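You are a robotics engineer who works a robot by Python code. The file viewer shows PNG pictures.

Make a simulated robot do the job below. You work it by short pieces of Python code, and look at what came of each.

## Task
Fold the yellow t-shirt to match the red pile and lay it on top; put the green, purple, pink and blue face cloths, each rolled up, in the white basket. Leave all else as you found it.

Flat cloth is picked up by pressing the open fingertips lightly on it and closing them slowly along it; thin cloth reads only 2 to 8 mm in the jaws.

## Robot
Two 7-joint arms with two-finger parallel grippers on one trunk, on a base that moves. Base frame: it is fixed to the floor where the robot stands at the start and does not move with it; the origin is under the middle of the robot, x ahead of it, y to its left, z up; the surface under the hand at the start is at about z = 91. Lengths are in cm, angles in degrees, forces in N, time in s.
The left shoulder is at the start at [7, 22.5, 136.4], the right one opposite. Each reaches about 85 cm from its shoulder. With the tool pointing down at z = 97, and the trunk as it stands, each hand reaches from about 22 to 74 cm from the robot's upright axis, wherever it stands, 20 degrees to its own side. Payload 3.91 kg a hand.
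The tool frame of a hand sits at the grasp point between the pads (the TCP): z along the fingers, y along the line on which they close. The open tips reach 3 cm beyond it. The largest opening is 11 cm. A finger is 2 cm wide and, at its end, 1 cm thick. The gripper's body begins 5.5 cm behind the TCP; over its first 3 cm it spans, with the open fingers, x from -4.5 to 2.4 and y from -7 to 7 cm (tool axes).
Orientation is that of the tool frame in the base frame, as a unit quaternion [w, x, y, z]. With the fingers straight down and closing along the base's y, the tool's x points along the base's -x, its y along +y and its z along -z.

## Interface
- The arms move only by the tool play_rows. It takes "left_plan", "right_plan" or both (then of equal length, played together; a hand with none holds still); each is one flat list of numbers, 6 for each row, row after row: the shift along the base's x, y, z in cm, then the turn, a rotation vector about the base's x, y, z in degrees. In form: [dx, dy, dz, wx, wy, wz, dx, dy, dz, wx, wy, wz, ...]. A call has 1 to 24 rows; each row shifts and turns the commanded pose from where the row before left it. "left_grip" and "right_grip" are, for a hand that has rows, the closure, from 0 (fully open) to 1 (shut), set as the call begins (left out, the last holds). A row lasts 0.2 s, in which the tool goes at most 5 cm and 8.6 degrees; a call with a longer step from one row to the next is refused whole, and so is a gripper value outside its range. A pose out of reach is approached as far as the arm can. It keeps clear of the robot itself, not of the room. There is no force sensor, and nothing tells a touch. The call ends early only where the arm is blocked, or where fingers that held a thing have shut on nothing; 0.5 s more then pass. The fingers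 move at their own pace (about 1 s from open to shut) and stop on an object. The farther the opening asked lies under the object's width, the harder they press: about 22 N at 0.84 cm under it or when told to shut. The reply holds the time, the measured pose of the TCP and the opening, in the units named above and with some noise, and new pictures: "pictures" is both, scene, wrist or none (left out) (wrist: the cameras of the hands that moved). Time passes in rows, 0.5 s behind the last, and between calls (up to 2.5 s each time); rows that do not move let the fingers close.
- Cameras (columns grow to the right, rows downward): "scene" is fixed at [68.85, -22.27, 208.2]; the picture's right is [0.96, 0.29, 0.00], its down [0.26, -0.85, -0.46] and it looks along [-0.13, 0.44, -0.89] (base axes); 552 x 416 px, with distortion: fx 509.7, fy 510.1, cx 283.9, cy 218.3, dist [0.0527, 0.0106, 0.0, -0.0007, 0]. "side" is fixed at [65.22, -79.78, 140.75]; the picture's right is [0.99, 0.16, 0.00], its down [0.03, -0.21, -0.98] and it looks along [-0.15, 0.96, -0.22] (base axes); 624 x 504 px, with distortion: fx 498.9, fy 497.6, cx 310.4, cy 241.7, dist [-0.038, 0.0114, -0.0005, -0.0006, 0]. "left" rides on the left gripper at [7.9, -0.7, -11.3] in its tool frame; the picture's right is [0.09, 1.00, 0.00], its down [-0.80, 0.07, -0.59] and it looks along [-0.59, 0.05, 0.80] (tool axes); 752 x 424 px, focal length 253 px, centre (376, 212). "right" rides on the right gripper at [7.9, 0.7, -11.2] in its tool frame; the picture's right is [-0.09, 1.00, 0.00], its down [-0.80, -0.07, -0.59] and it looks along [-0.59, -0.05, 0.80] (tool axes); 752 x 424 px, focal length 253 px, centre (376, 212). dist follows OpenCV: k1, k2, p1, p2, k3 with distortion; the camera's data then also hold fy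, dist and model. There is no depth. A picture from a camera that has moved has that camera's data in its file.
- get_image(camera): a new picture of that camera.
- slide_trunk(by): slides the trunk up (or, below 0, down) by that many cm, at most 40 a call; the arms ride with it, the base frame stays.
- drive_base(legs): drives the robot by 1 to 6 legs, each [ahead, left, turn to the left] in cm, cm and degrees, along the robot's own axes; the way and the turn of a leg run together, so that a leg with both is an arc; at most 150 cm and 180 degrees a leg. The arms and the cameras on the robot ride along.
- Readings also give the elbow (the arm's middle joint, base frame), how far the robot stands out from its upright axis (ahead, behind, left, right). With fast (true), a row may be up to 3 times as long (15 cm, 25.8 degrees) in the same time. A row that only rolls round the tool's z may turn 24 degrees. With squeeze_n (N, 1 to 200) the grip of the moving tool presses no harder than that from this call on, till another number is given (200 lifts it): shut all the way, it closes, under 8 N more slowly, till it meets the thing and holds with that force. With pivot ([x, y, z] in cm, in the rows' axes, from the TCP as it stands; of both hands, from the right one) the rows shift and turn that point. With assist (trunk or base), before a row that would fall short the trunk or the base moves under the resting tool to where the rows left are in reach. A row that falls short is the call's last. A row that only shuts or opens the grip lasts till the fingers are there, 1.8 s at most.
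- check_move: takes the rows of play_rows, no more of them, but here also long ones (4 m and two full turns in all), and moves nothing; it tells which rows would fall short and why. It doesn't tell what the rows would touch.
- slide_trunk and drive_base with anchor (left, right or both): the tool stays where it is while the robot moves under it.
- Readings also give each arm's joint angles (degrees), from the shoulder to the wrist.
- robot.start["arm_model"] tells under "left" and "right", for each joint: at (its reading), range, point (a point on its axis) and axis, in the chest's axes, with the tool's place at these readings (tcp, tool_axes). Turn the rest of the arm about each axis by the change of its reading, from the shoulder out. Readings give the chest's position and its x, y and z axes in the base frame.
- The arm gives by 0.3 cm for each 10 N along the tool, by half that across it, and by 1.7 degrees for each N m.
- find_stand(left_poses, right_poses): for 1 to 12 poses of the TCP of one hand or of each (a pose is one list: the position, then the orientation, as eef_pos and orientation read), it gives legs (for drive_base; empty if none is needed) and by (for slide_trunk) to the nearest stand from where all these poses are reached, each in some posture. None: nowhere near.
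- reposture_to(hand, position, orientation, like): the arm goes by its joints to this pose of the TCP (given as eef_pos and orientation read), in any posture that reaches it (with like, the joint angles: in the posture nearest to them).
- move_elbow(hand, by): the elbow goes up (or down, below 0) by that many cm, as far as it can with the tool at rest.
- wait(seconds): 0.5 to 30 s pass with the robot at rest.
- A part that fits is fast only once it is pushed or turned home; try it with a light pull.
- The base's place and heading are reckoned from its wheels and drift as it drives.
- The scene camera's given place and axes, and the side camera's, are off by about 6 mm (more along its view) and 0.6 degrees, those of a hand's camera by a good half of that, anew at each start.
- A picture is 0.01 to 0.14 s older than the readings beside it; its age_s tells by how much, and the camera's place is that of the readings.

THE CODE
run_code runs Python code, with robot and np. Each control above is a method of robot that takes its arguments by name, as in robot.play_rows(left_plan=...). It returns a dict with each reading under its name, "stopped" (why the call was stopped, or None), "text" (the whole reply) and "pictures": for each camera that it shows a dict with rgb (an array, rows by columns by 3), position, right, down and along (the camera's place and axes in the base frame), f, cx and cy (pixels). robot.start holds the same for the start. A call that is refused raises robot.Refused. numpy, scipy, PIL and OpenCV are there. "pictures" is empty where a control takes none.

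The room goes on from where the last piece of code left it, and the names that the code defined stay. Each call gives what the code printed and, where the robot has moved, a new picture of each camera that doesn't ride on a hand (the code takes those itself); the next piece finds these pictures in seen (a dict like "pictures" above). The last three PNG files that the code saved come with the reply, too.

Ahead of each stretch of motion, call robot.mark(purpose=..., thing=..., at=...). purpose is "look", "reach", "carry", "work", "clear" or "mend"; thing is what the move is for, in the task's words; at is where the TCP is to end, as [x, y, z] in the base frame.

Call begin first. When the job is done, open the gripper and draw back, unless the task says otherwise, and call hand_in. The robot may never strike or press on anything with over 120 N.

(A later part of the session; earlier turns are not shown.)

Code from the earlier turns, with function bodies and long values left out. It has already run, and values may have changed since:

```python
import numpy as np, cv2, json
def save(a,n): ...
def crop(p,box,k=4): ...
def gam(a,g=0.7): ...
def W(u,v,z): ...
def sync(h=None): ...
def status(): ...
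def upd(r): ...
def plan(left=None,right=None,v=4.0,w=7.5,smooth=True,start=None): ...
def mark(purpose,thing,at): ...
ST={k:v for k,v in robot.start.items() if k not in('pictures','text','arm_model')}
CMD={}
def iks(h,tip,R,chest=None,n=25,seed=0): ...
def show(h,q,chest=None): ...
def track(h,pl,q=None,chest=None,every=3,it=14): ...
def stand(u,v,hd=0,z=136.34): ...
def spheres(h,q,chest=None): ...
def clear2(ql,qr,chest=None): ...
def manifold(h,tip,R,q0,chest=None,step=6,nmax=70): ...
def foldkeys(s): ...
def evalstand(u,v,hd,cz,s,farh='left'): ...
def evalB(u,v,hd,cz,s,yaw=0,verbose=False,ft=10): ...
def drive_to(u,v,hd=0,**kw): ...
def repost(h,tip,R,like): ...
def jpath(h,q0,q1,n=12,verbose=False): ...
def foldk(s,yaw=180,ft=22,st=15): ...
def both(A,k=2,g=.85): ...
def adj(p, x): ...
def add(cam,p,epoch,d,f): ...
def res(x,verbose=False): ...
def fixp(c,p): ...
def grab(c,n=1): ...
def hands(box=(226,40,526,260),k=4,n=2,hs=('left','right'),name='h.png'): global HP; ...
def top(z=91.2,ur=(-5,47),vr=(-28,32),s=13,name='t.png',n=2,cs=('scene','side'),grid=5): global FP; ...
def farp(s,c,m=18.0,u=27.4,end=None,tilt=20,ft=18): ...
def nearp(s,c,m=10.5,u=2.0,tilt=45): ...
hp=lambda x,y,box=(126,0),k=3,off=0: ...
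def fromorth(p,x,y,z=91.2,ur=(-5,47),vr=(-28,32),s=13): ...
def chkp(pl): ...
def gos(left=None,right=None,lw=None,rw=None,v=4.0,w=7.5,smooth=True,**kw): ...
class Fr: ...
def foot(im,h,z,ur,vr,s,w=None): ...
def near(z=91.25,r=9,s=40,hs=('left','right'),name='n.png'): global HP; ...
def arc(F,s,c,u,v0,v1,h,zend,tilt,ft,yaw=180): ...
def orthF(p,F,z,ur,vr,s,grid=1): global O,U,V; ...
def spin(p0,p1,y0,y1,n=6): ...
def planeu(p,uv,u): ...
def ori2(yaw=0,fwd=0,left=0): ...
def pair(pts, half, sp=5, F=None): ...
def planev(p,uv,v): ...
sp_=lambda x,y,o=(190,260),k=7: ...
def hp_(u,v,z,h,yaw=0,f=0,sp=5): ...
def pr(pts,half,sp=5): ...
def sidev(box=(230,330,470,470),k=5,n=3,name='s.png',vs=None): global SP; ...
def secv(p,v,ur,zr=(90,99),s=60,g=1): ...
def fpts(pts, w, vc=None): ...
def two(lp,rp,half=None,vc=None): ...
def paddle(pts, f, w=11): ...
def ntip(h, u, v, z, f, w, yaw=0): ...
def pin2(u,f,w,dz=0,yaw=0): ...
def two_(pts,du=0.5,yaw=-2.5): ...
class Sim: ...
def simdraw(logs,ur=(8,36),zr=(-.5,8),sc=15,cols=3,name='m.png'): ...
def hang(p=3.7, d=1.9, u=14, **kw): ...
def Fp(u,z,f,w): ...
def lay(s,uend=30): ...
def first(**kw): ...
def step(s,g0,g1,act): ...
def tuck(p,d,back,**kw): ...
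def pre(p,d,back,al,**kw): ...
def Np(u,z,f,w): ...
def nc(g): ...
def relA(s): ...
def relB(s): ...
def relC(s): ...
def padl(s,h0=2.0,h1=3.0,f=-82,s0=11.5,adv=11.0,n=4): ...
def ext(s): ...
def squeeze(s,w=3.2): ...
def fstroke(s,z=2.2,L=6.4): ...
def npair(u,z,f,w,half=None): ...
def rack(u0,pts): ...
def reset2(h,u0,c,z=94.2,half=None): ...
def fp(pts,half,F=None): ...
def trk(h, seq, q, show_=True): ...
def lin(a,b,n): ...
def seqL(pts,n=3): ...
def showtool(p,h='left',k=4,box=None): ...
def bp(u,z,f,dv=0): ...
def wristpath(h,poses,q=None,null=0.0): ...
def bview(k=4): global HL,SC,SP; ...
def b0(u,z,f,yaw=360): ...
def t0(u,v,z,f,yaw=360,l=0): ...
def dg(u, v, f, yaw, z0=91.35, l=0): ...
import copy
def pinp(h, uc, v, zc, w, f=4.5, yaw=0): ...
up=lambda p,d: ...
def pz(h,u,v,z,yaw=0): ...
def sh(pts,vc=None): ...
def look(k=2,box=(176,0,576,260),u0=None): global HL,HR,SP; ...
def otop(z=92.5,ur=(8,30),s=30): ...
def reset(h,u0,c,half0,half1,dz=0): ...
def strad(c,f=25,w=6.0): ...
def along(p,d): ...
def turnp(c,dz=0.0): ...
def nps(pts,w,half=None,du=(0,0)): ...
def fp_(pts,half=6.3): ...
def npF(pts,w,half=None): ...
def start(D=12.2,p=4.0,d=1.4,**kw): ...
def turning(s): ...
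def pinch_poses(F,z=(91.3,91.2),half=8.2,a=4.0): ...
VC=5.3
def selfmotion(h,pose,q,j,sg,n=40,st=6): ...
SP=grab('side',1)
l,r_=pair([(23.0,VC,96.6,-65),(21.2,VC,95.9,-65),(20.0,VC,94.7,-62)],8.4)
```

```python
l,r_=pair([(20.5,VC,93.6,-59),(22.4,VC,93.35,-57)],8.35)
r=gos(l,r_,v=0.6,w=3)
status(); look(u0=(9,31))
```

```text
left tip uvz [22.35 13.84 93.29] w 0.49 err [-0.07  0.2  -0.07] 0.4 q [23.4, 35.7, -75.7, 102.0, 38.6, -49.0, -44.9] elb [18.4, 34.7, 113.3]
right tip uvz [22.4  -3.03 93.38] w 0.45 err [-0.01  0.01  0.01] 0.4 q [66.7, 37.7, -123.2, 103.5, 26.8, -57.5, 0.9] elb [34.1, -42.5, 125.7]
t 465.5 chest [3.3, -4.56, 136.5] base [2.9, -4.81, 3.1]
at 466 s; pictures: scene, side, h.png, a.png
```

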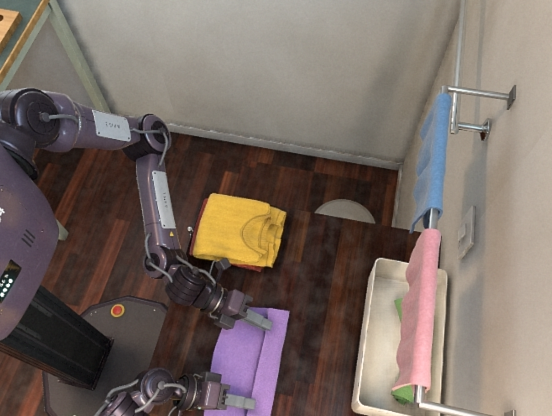

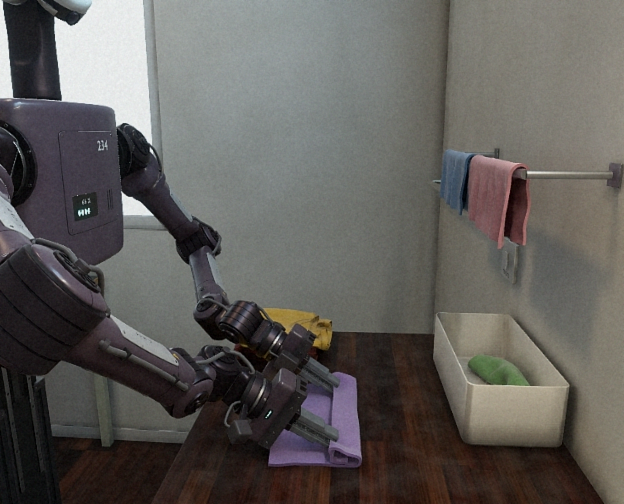

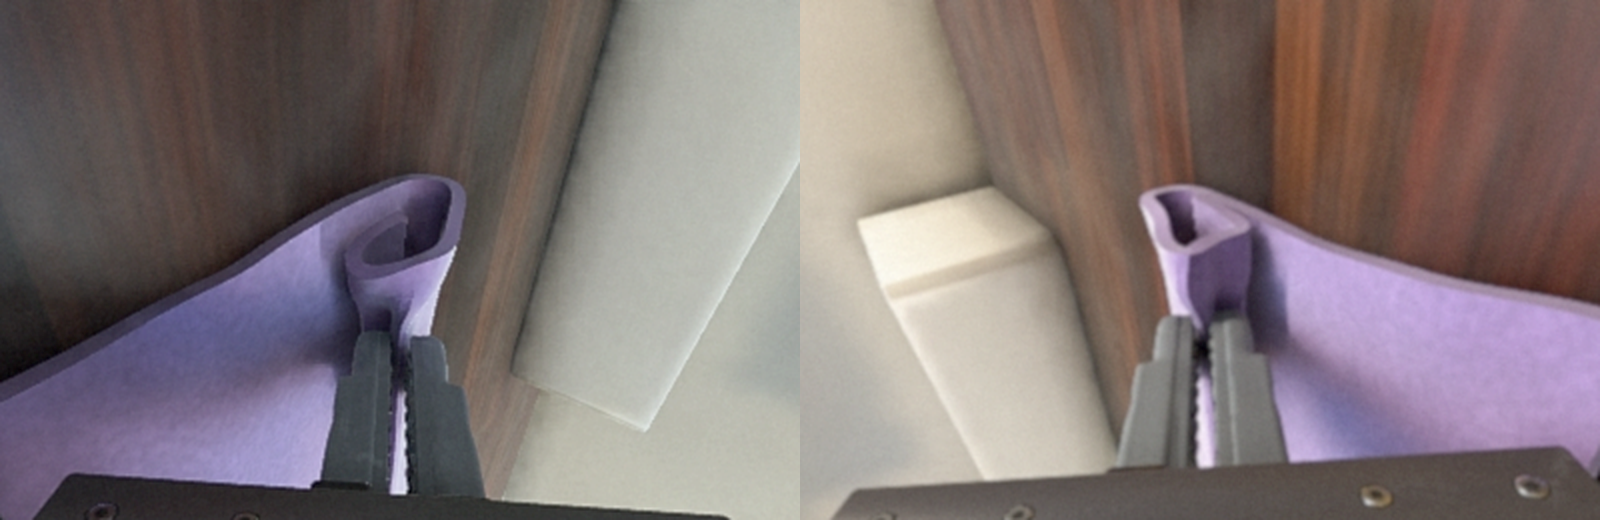

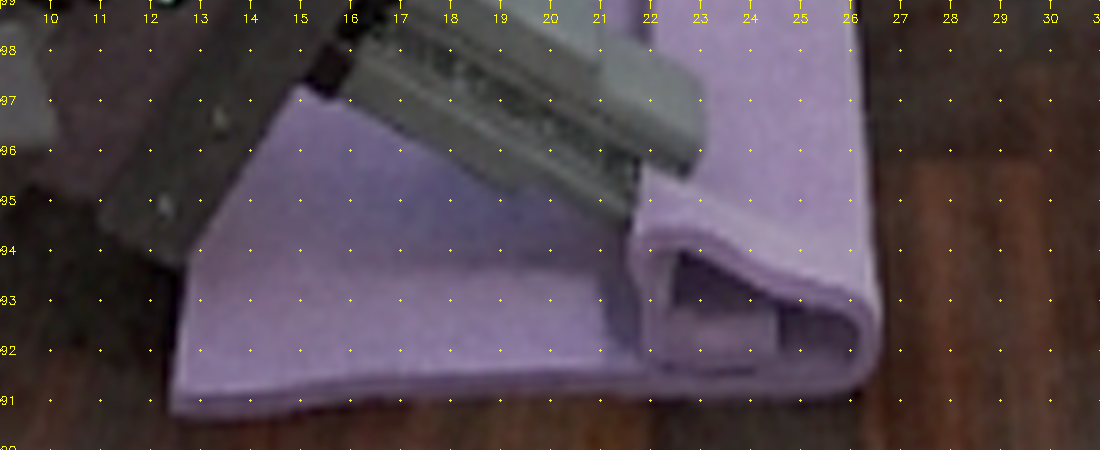

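```python
a1=npair(21.3,92.35,-53,2.0,8.3); a2=npair(20.6,92.9,-44,2.0,8.1)
r=gos([a1[0],a2[0]],[a1[1],a2[1]],lw=2.0,rw=2.0,v=0.7,w=5,squeeze_n=200)
status(); look(u0=(9,31)); otop(92.3,(8,30))
for a_,b_ in selfmotion('left',a2[0],ST['left_joint angles'],0,1,36,6)[::5]: print('   ',a_.round(0),b_.round(0))
```

```text
left tip uvz [21.94 13.52 94.18] w 1.98 err [-0.11  0.11 -0.11] 0.2 q [18.2, 33.9, -56.8, 106.9, 7.6, -61.6, -33.2] elb [17.0, 34.1, 112.3]
right tip uvz [22.02 -2.74 94.3 ] w 2.05 err [-0.02  0.08  0.01] 0.3 q [58.4, 43.0, -95.5, 106.7, -18.2, -55.6, 19.1] elb [31.7, -44.6, 124.2]
t 467.3 chest [3.31, -4.56, 136.5] base [2.9, -4.81, 3.1]
    [ 21.  35. -58. 106.   4. -62. -29.] [-14.  45. 113.]
    [ 34.  40. -71. 106.  -6. -62.  -8.] [-10.  47. 117.]
    [ 48.  41. -85. 106. -15. -60.  12.] [ -6.  47. 121.]
    [  64.   39. -101.  106.  -23.  -58.   30.] [ -2.  46. 125.]
    [  79.   33. -117.  105.  -28.  -54.   49.] [  2.  44. 130.]
    [  92.   23. -133.  105.  -30.  -50.   68.] [  4.  39. 136.]
    [ 102.    9. -147.  105.  -28.  -45.   87.] [  6.  32. 141.]
    [ 109.   -8. -159.  106.  -24.  -40.  105.] [  4.  24. 145.]
at 467 s; pictures: scene, side, h.png, a.png, b.png
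```

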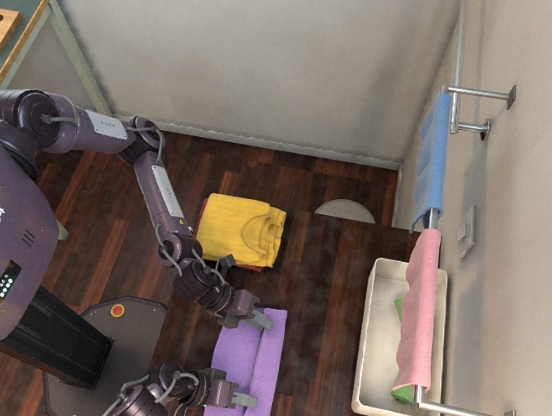

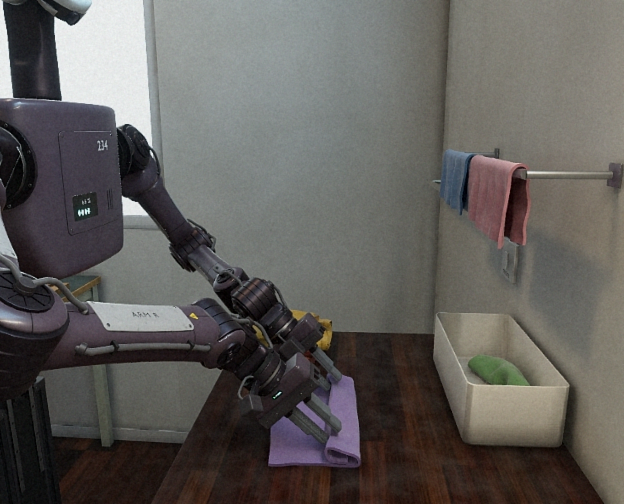

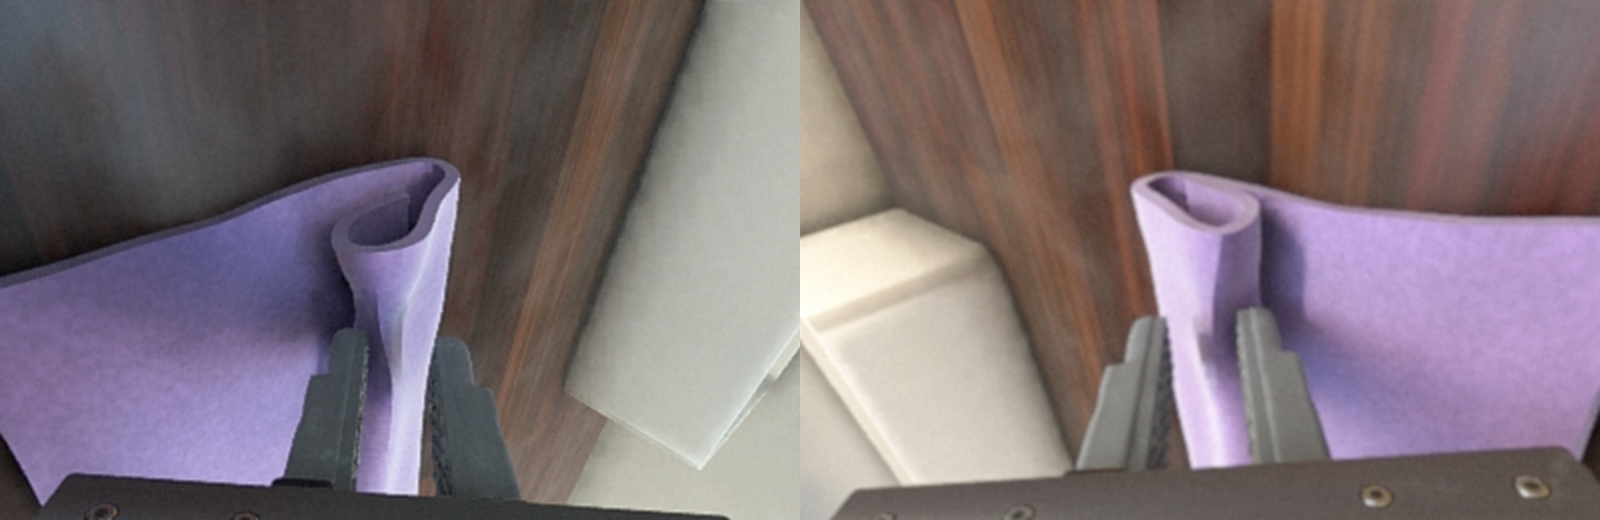

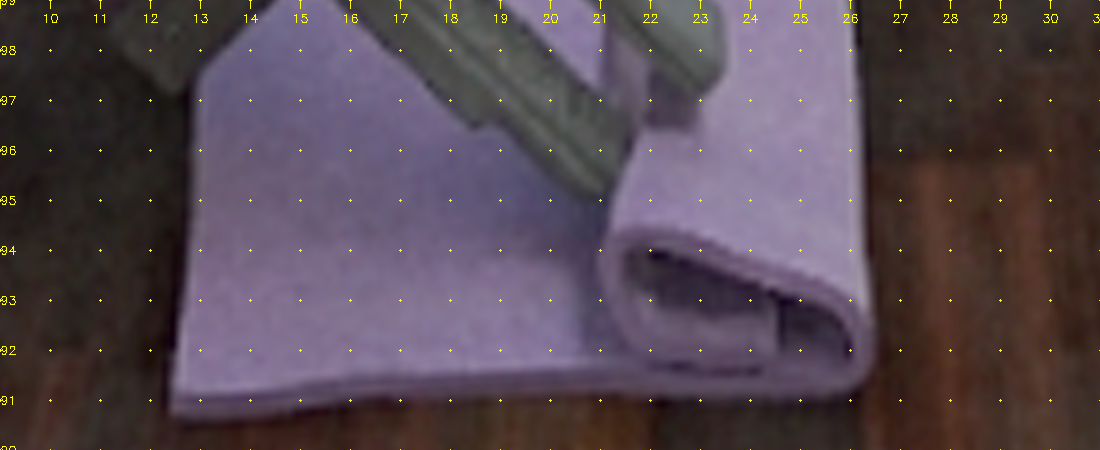

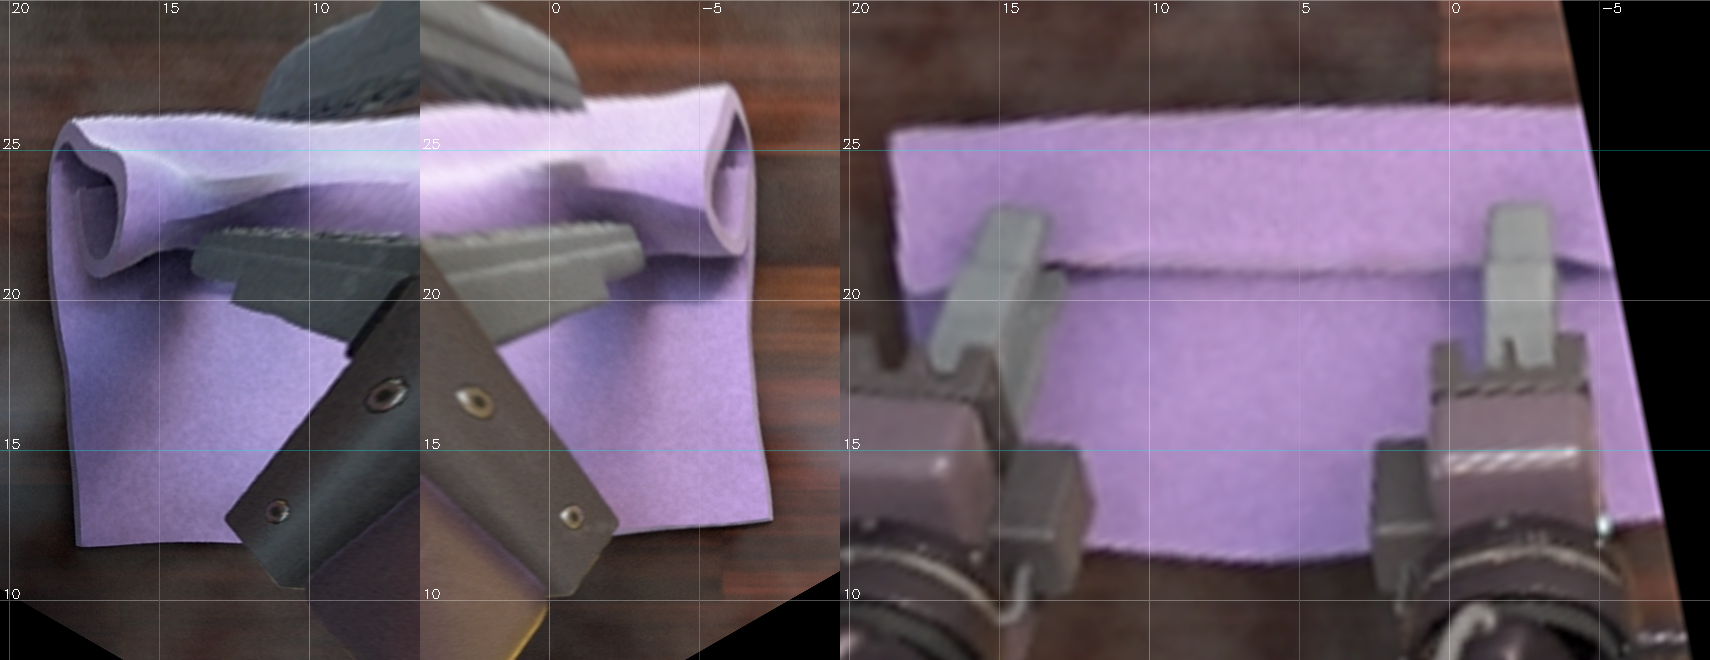

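```python
HALF=7.0; VC=5.4
def npu(pts,w,half=None,du=(0,0),dz=(0,-0.1)):
    half=HALF if half is None else half
    return [ntip('left',u+du[0],VC+half,z+dz[0],f,w) for u,z,f in pts],[ntip('right',u+du[1],VC-half,z+dz[1],f,w) for u,z,f in pts]
l,r_=npu([(18.2,94.0,-32),(17.2,93.6,-16),(17.1,92.6,-8),(17.1,91.3,-8)],1.3)
lt,rt=two([(18,96,0),(15,93,25)],[(18,96,0),(15,93,25)])
print(chkp(plan(l+lt,r_+rt,1.6,7)))
wristpath('left',l+lt,null=0.1); wristpath('right',r_+rt,null=0.1)
```

```text
True
[19.6 12.4 94.9] [  9.  21. -35. 108. -20. -74. -30.] 0.0 J5 [  4.2  20.7 112.9] top 117.9 front 8.8 elb [-18.  39. 109.]
[18.8 12.4 94. ] [  7.  -2. -14. 100. -35. -90. -40.] 0.0 J5 [  8.2  20.  113.3] top 118.1 front 12.5 elb [-19.  28. 107.]
[18.7 12.4 92.8] [ 10.  -8. -10.  93. -30. -96. -49.] 0.0 J5 [ 10.3  19.2 112.6] top 117.3 front 14.4 elb [-17.  25. 108.]
[18.7 12.4 91.5] [  9.  -7. -11.  92. -27. -94. -50.] 0.0 J5 [ 10.1  19.  111.6] top 116.2 front 14.1 elb [-17.  25. 107.]
[18.  12.4 96. ] [  13.  -12.   -9.   93.  -15. -108.  -63.] 0.0 J5 [ 11.6  17.4 115.4] top 120.3 front 15.9 elb [-16.  23. 108.]
[15.  12.4 93. ] [  20.  -13.   -8.   74.    6. -114.  -79.] 2.57 J5 [ 15.4  15.3 111.1] top 115.7 front 19.0 elb [-12.  22. 110.]
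[19.6 -1.6 94.8] [ 52.  38. -76. 105. -52. -53.  35.] 0.0 J5 [  8.7  -8.8 118.7] top 123.6 front 13.9 elb [ -6. -33. 121.]
[18.8 -1.6 94. ] [ 61.  32. -79.  93. -71. -35.  49.] 0.0 J5 [ 14.2  -6.9 121.6] top 126.3 front 19.4 elb [ -2. -30. 124.]
[18.7 -1.6 92.7] [ 69.  28. -89.  85. -71. -21.  51.] 0.0 J5 [ 16.8  -5.8 121.5] top 125.8 front 22.0 elb [  0. -28. 127.]
[18.7 -1.6 91.4] [ 71.  27. -94.  85. -67. -19.  52.] 0.0 J5 [ 16.6  -5.6 120.3] top 124.5 front 21.8 elb [  1. -28. 127.]
[18.  -1.6 96. ] [  83.   24. -101.   84.  -71.   -2.   58.] 0.0 J5 [ 18.2  -4.3 125.4] top 129.0 front 23.4 elb [  2. -27. 133.]
[15.  -1.6 93. ] [  85.    6. -120.   54.  -76.   35.   47.] 0.0 J5 [ 24.1  -1.1 120. ] top 124.1 front 29.3 elb [  5. -18. 133.]
at 467 s; pictures: scene, side
```

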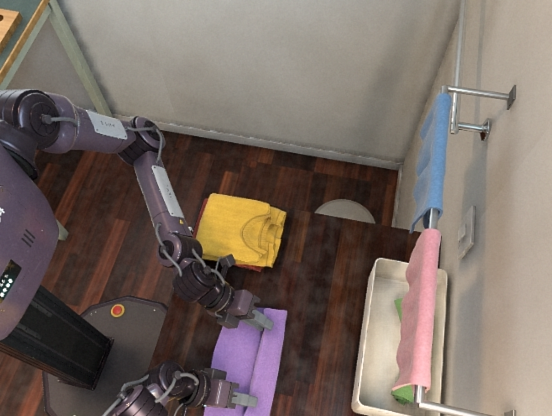

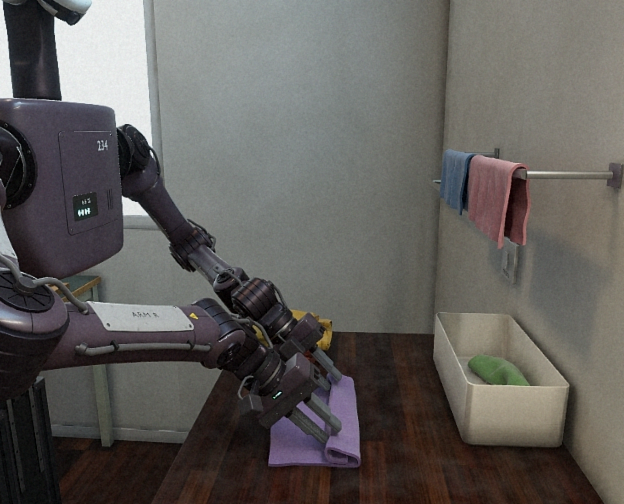

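```python
mark('reach','purple face cloth',W(18.4,VC,94.5))
c0=copy.deepcopy(CMD)
r=upd(robot.move_elbow(hand='left',by=17)); print(r['stopped']); status()
sync()
r=gos(l,r_,lw=1.3,rw=1.3,v=1.4,w=7)
status(); look(u0=(9,31))
```

```text
None
left tip uvz [22.   13.52 94.27] w 2.0 err [-0.05  0.12 -0.02] 0.4 q [75.9, 35.3, -114.2, 106.3, -26.5, -55.8, 44.6] elb [32.4, 35.4, 129.4]
right tip uvz [22.   -2.79 94.26] w 2.05 err [-0.04  0.03 -0.03] 0.3 q [58.4, 43.2, -95.6, 107.0, -18.1, -55.7, 19.0] elb [31.6, -44.7, 124.1]
t 469.5 chest [3.39, -4.57, 136.42] base [2.9, -4.81, 3.1]
left tip uvz [18.7  12.35 91.69] w 1.3 err [-0.04 -0.04  0.16] 0.4 q [71.3, 26.2, -93.6, 86.1, -67.6, -20.3, 57.2] elb [34.3, 31.1, 127.5]
right tip uvz [18.74 -1.61 91.64] w 1.26 err [-0.02 -0.01  0.21] 0.4 q [59.6, 27.5, -76.5, 84.1, -74.9, -29.4, 45.5] elb [35.6, -37.5, 123.0]
t 471.6 chest [3.34, -4.53, 136.52] base [2.9, -4.81, 3.1]
at 472 s; pictures: scene, side, h.png, a.png
```

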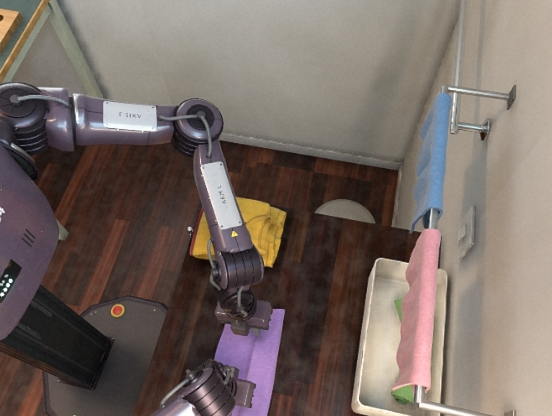

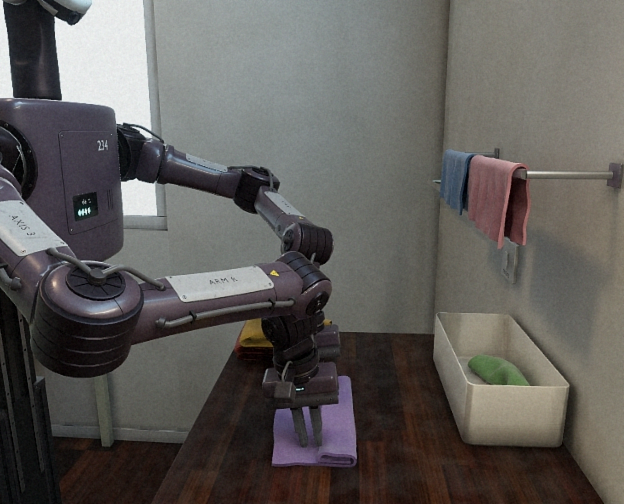

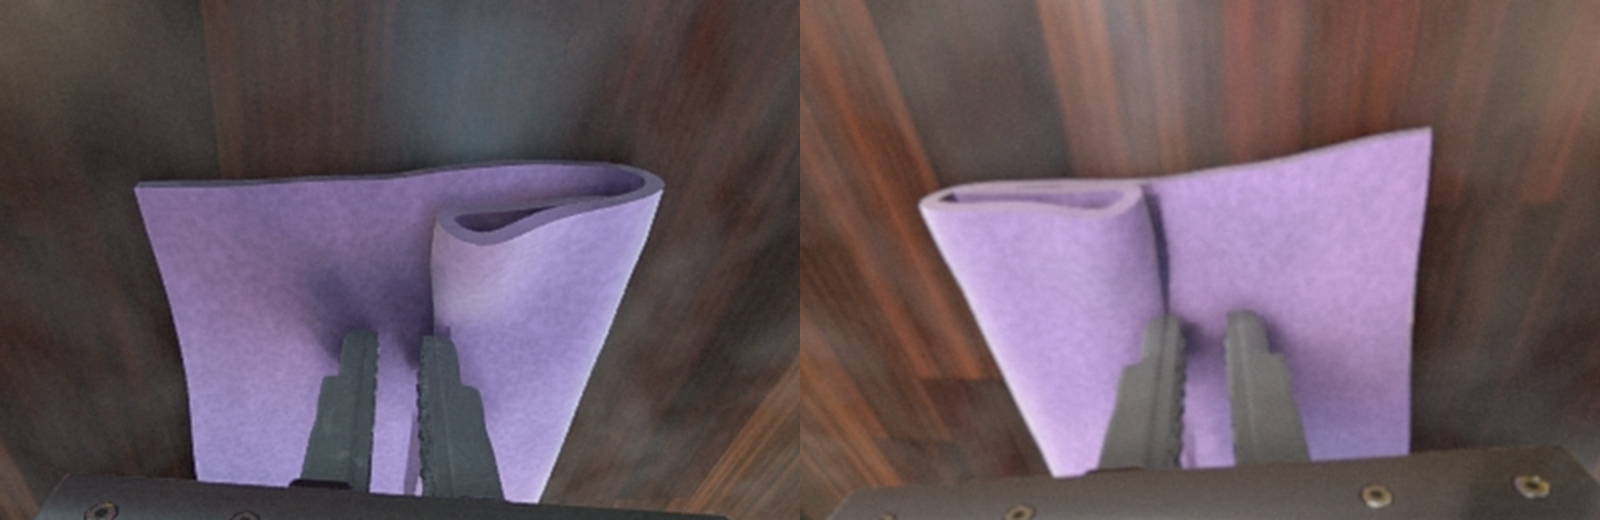

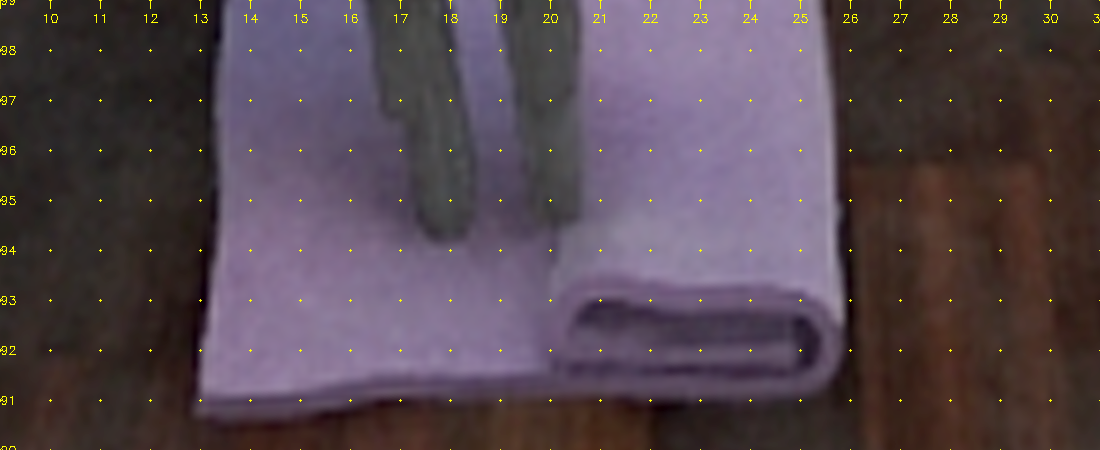

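```python
mark('work','purple face cloth',W(19.3,VC,94.7))
l,r_=npu([(17.1,91.3,-9)],3.3)
r=gos(l,r_,lw=3.3,rw=3.3,v=0.55)
status(); look(u0=(9,31))
```

```text
left tip uvz [19.63 12.37 91.84] w 3.28 err [-0.07 -0.03  0.12] 0.4 q [71.7, 25.8, -93.6, 84.8, -67.2, -20.2, 56.2] elb [34.4, 30.9, 127.6]
right tip uvz [19.66 -1.58 91.76] w 3.22 err [-0.05  0.01  0.14] 0.3 q [60.1, 27.0, -76.3, 82.7, -74.2, -29.3, 44.2] elb [35.7, -37.3, 123.1]
t 472.4 chest [3.37, -4.54, 136.5] base [2.91, -4.81, 3.1]
at 472 s; pictures: scene, side, h.png, a.png
```

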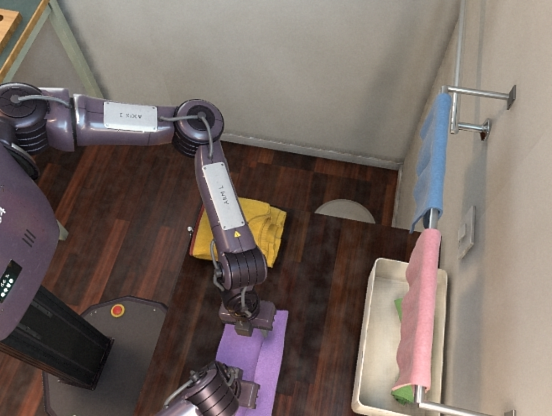

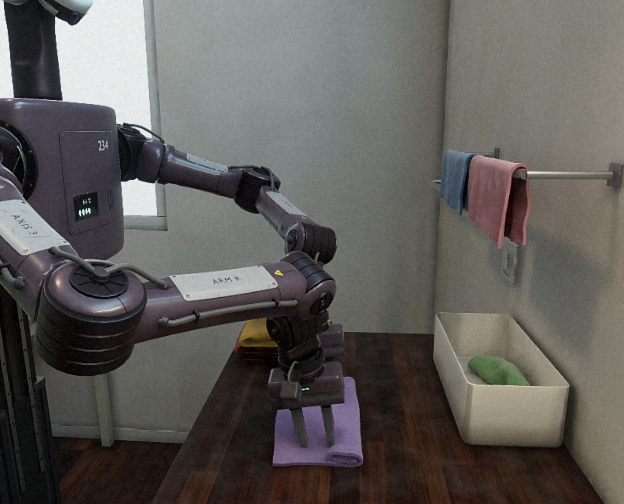

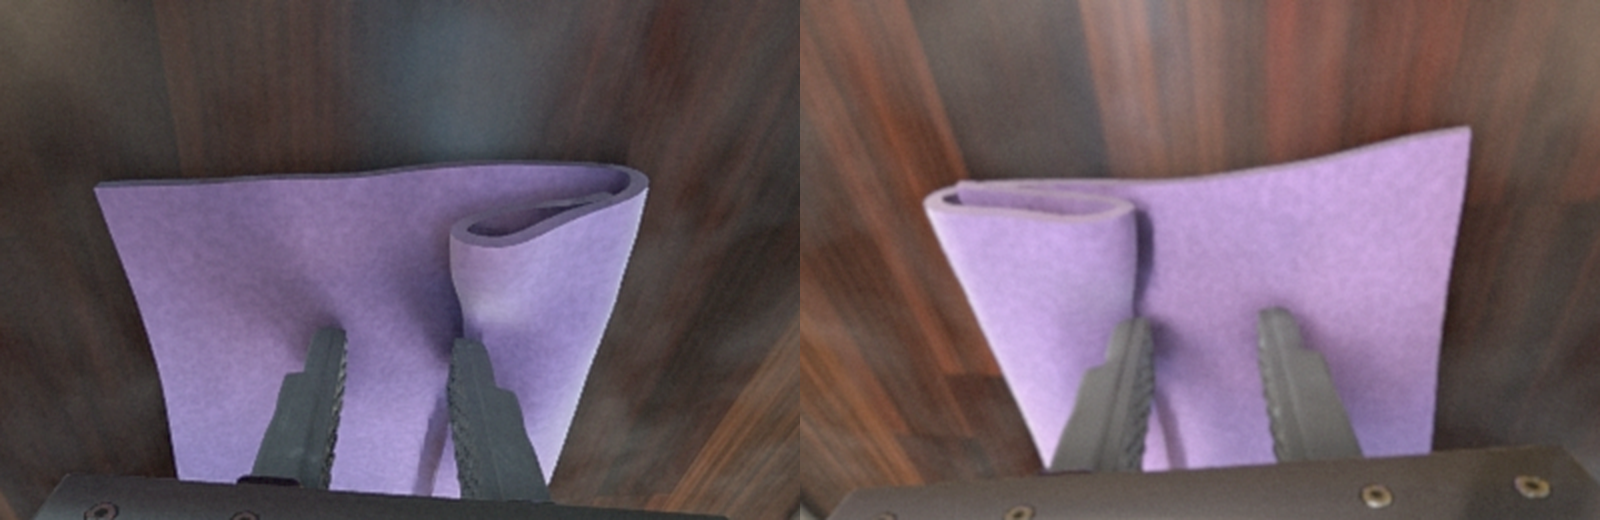

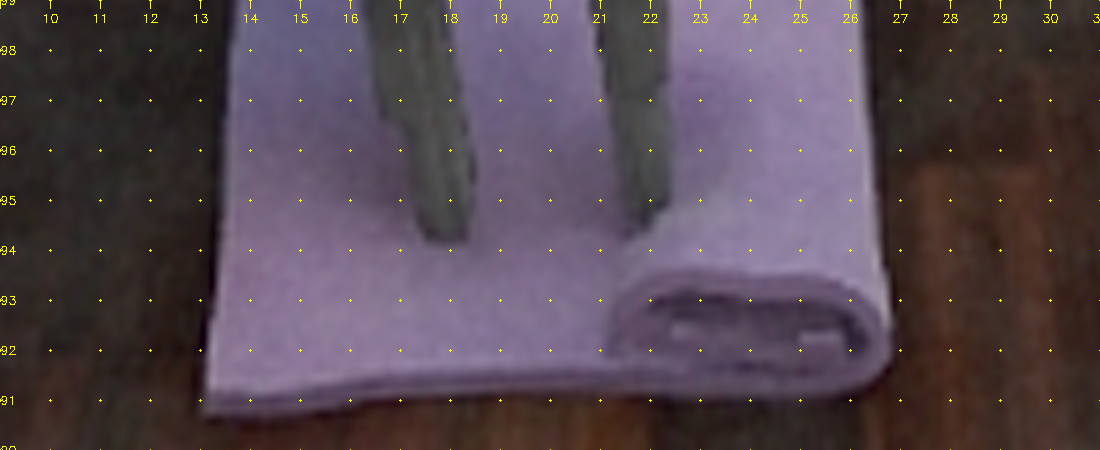

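```python
l,r_=npu([(17.1,91.3,-8.5)],5.0)
r=gos(l,r_,lw=5.0,rw=5.0,v=0.45)
status(); look(u0=(9,31))
HL=grab('left',3); HR=grab('right',3); SP=grab('side',4)
save(np.hstack([gam(crop(HL,(390,65,510,145),7),.8),gam(crop(HR,(230,65,350,145),7),.8)]),'h.png')
save(secv(SP,VC-12,(19,31),(90,96),90),'a.png')
```

```text
left tip uvz [20.48 12.32 91.92] w 4.97 err [-0.06 -0.08  0.11] 0.3 q [72.0, 24.9, -93.3, 82.3, -67.4, -18.9, 54.8] elb [34.7, 30.4, 127.7]
right tip uvz [20.47 -1.56 91.88] w 5.02 err [-0.09  0.02  0.16] 0.3 q [60.8, 25.9, -76.1, 80.2, -74.4, -28.3, 43.0] elb [36.1, -36.7, 123.3]
t 473.3 chest [3.34, -4.55, 136.5] base [2.9, -4.81, 3.1]
at 473 s; pictures: scene, side, h.png, a.png
```

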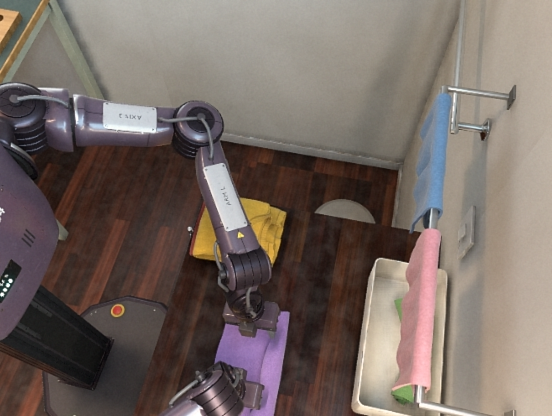

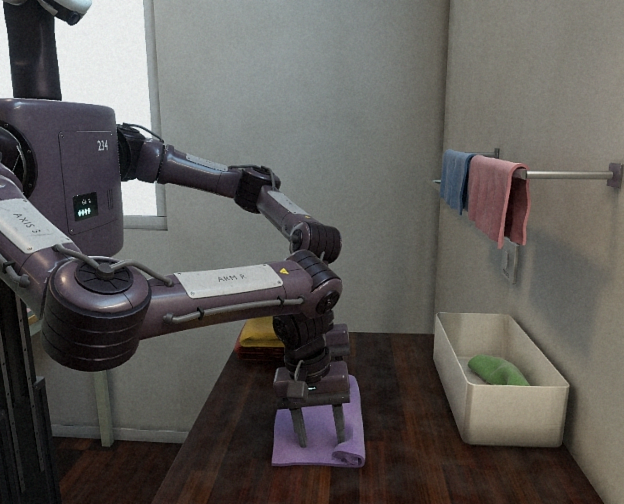

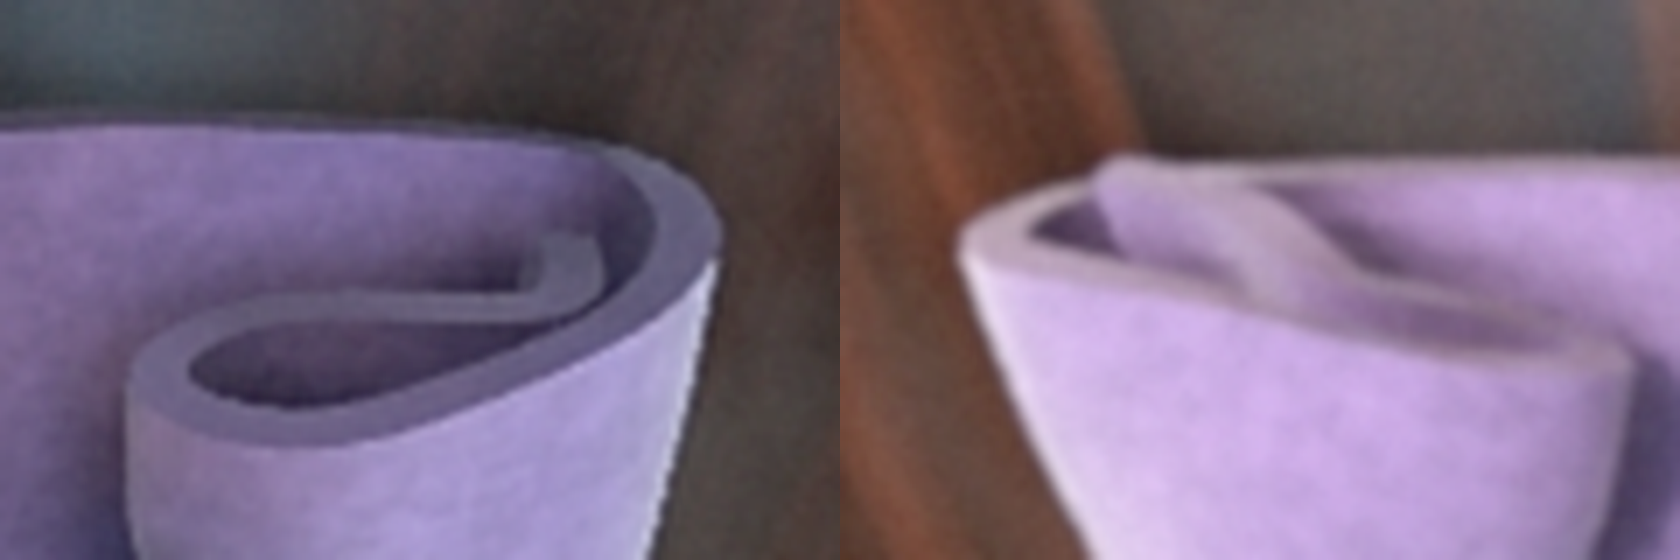

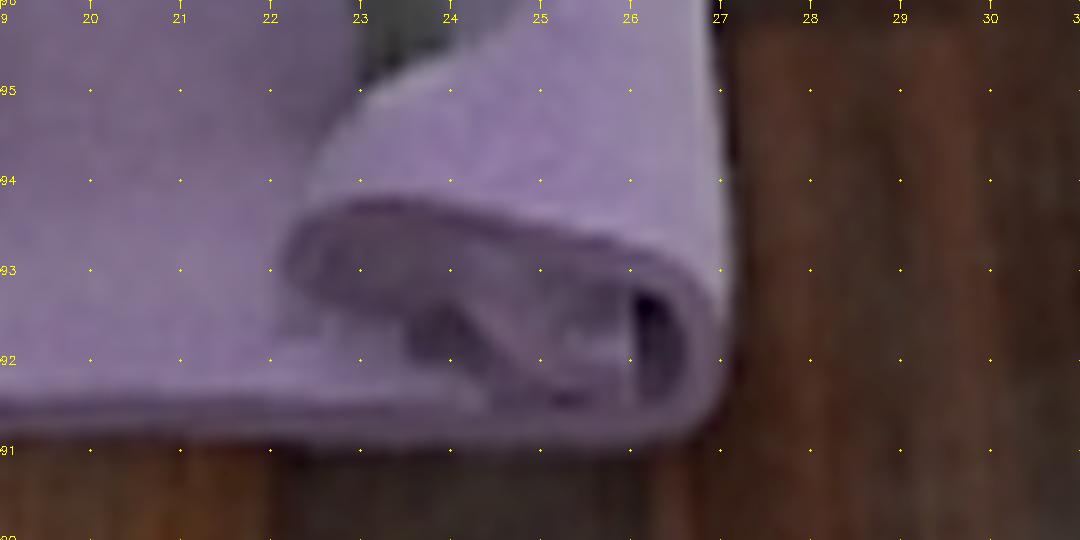

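```python
def loop(P=11.0,fl=4.3,al=1.0,H=1.8,**kw):
    s=Sim(**kw); s.al=al; r=s.r; R1=H/2; R2=(H-2*r)/2
    # from inner end: floor part, near bend, top, far bend, bottom
    a=fl-R2-r; top=(P-np.pi*(R1+R2))/2; pts=[]; x0=20.0
    S=np.arange(s.n)*s.h
    for t in S:
        if t<a: p=(x0+a-t,3*r)
        elif t<a+np.pi*R2: th=(t-a)/R2; p=(x0-R2*np.sin(th),3*r+R2-R2*np.cos(th))
        elif t<a+np.pi*R2+top: p=(x0+t-a-np.pi*R2,r+H)
        elif t<a+np.pi*R2+top+np.pi*R1: th=(t-a-np.pi*R2-top)/R1; p=(x0+top+R1*np.sin(th),r+R1+R1*np.cos(th))
        else: p=(x0+top-(t-a-np.pi*R2-top-np.pi*R1),r)
        pts.append(p)
    s.x=np.array(pts); s.log=[]; s.g=None; s.move(None,.5,lab='free'); return s
logs=[]
for kw in (dict(h=1.5,Lg=1.5),dict(h=1.5,Lg=1.2),dict(h=1.5,Lg=1.8)):
    for P,fl in ((12.4,4.2),(11.6,3.0),(10,2.8)):
        try:
            s=loop(P,fl,mc=.6,mt=.35,ky=9,**kw); e=ext(s); print(kw,P,fl,round(e[1]-e[0],1),round(e[2],1),round(turning(s)),'P',round(24-(s.x[0,0]-s.x[-1,0]),1)); logs+=s.log
        except Exception as ex: print(ex)
simdraw(logs,ur=(8,30),zr=(-.5,5),cols=3,sc=18)
```

```text
{'h': 1.5, 'Lg': 1.5} 12.4 4.2 6.0 2.2 360 P 12.3
{'h': 1.5, 'Lg': 1.5} 11.6 3.0 4.8 1.8 361 P 11.5
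{'h': 1.5, 'Lg': 1.5} 10 2.8 4.2 2.5 361 P 9.9
{'h': 1.5, 'Lg': 1.2} 12.4 4.2 6.4 1.5 360 P 12.2
{'h': 1.5, 'Lg': 1.2} 11.6 3.0 4.9 1.5 360 P 11.7
{'h': 1.5, 'Lg': 1.2} 10 2.8 4.7 2.0 360 P 9.8
{'h': 1.5, 'Lg': 1.8} 12.4 4.2 5.5 2.9 360 P 12.4
{'h': 1.5, 'Lg': 1.8} 11.6 3.0 4.7 3.0 359 P 11.6
{'h': 1.5, 'Lg': 1.8} 10 2.8 4.0 3.4 299 P 10.0
at 473 s; pictures: m.png
```

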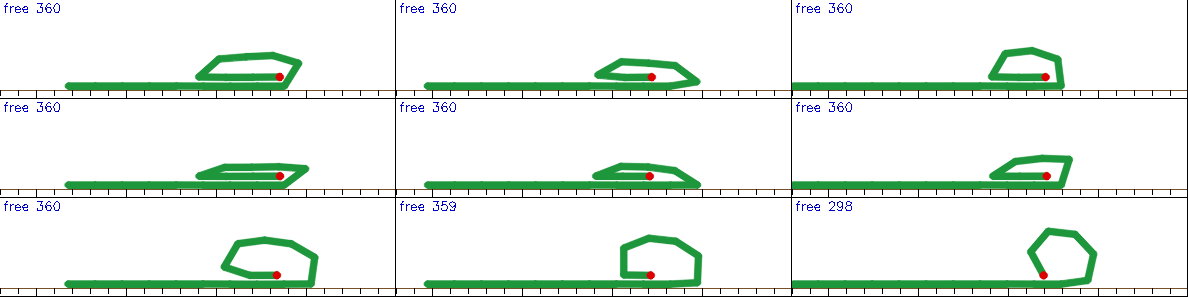

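```python
def variant(name,mc,Lg=1.6,P=11.3,fl=4.2,h=1.5):
    s=loop(P,fl,mc=mc,mt=.35,ky=9,h=h,Lg=Lg); a,b,_=ext(s); c=(a+b)/2; W0=b-a+.8; s.log=s.log[:0]
    if name=='A':
        s.g=(c,3,-1,W0); s.move((c,.85,-1,W0),.12,snap=False); s.move((c,.85,-1,3.0),.4,lab='A%.1f'%mc)
        s.move((c-1.2,1.5,-35,2.6),.3,snap=False); s.move((c-2.6,2.3,-62,2.6),.3)
    if name=='B':
        s.g=(c,3,-1,W0); s.move((c,.85,-1,W0),.12,snap=False); s.move((c,1.7,-1,3.0),.4,lab='B%.1f'%mc)
        s.move((c-1.2,1.9,-35,2.6),.3,snap=False); s.move((c-2.6,2.4,-62,2.6),.3)
    if name=='D':
        s.g=(c,3,5,W0); s.move((c,.7,5,W0),.12,snap=False); s.move((c-.3,.85,3,b-a-.7),.12,snap=False); s.move((c-1.0,1.45,-15,3.3),.35,lab='D%.1f'%mc)
        s.move((c-1.9,1.8,-38,2.6),.25,snap=False); s.move((c-3.2,2.4,-62,2.6),.3)
    if name=='E':  # near pad stays put and low, far pad rises and comes in
        s.g=(c,3,8,W0); s.move((c,.9,8,W0),.12,snap=False); s.move((c-.2,.85,8,b-a-.5),.1,snap=False); s.move((c-1.3,1.8,-20,3.6),.35,lab='E%.1f'%mc)
        s.move((c-2.2,2.0,-40,2.6),.25,snap=False); s.move((c-3.4,2.4,-62,2.6),.3)
    return s
logs=[]
for nm in 'ABDE':
    for mc in (.35,.6,.9):
        s=variant(nm,mc); logs+=s.log
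simdraw(logs,ur=(15,27),zr=(-.5,6),cols=6,sc=20)
```

```text
at 473 s; pictures: m.png
```

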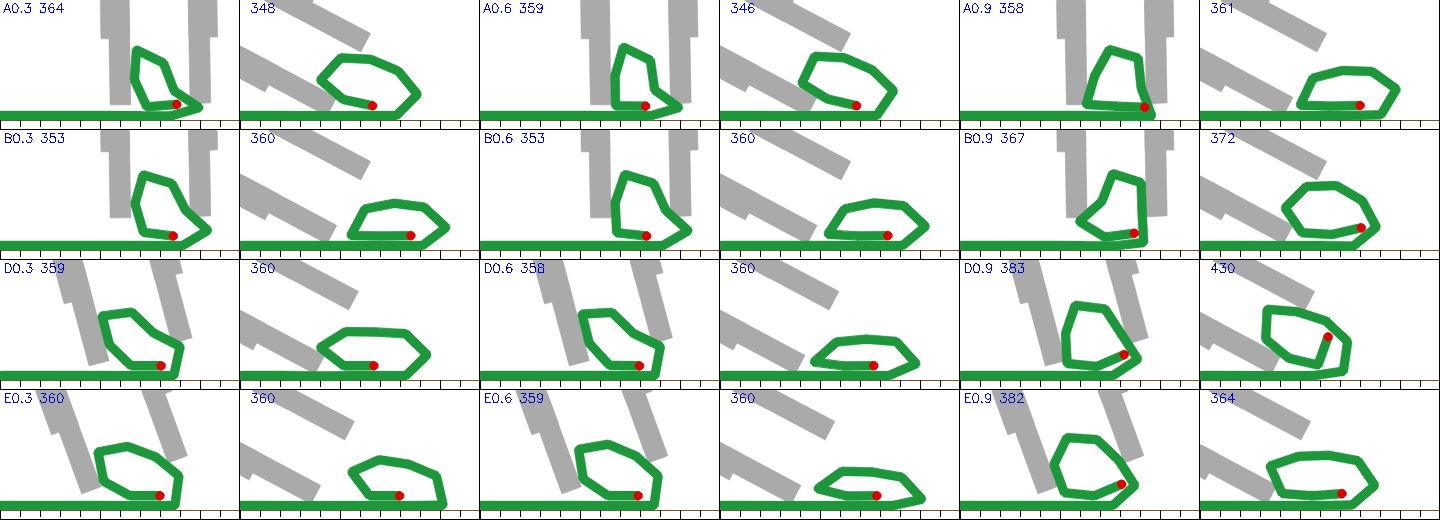

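```python
def pinpull(up_,zp,uf,zf):
    # near outer tip corner at (up_,zp), far inner tip corner at (uf,zf) -> tip centre, tilt, opening
    L=np.hypot(uf-up_,zf-zp); a=np.arctan2(zf-zp,uf-up_); w=L-1
    return (up_+(w/2+1)*np.cos(a),zp+(w/2+1)*np.sin(a),-np.degrees(a),w)
def pp_(mc,path,Lg=1.6,P=11.3,fl=4.2,h=1.5,lab=''):
    s=loop(P,fl,mc=mc,mt=.35,ky=9,h=h,Lg=Lg); a,b,_=ext(s); s.log=[]; u0=b-11.2
    g=pinpull(u0,.42,b+.6,.7); s.g=(g[0],g[1]+3,g[2],g[3]); s.move(g,.12,snap=False)
    for i,(du,z) in enumerate(path): s.move(pinpull(u0,.42,b+du,z),.22,snap=i>=1,lab=lab)
    return s
logs=[]
for path,lab in (([(-.8,.8),(-1.9,1.4),(-3.2,2.0),(-5,2.2),(-7,2.2)],'a'),([(-1.5,.7),(-2.8,1.1),(-4.0,1.7),(-5.5,2.2),(-7.2,2.3)],'b')):
    for mc,Lg,fl in ((.6,1.6,4.2),(.9,1.6,4.2),(.6,1.8,4.6)):
        s=pp_(mc,path,Lg=Lg,fl=fl,lab=lab+str(mc)); logs+=s.log
simdraw(logs,ur=(11,27),zr=(-.5,5.5),cols=4,sc=18)
```

```text
at 473 s; pictures: m.png
```

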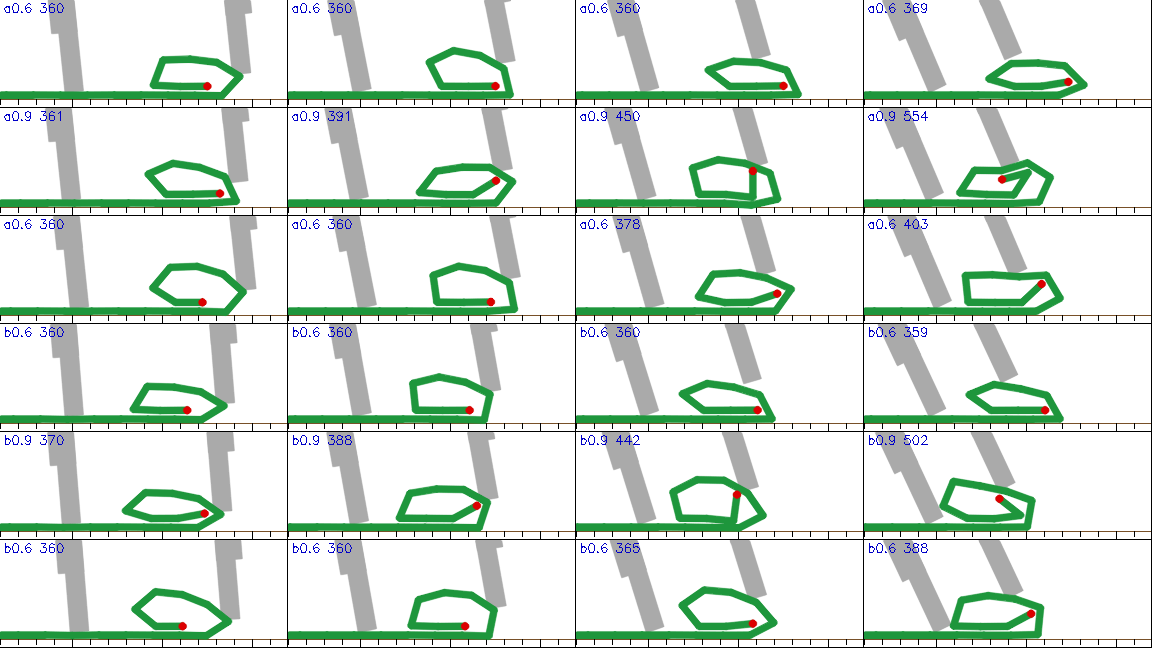

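```python
mark('reach','purple face cloth',W(22,VC,94.6))
l,r_=npu([(16.2,92.5,-8.5),(15.7,93.9,-9)],5.0)
r=gos(l,r_,v=1.3)
l,r_=npu([(15.7,93.9,-7),(15.7,93.2,-4)],10.9)
r=gos(l,r_,lw=10.9,rw=10.9,v=1.1)
status(); look(u0=(9,31)); otop(92.3,(8,30))
```

```text
left tip uvz [22.1  12.35 93.65] w 10.94 err [-0.04 -0.06 -0.  ] 0.3 q [74.5, 21.6, -91.7, 75.2, -72.2, -12.7, 52.6] elb [35.7, 28.9, 128.8]
right tip uvz [22.17 -1.58 93.63] w 10.91 err [0.03 0.02 0.08] 0.2 q [72.6, 22.7, -88.4, 74.0, -73.4, -13.6, 46.4] elb [38.6, -35.0, 128.1]
t 476.2 chest [3.5, -4.54, 136.53] base [2.9, -4.81, 3.1]
at 476 s; pictures: scene, side, h.png, a.png, b.png
```

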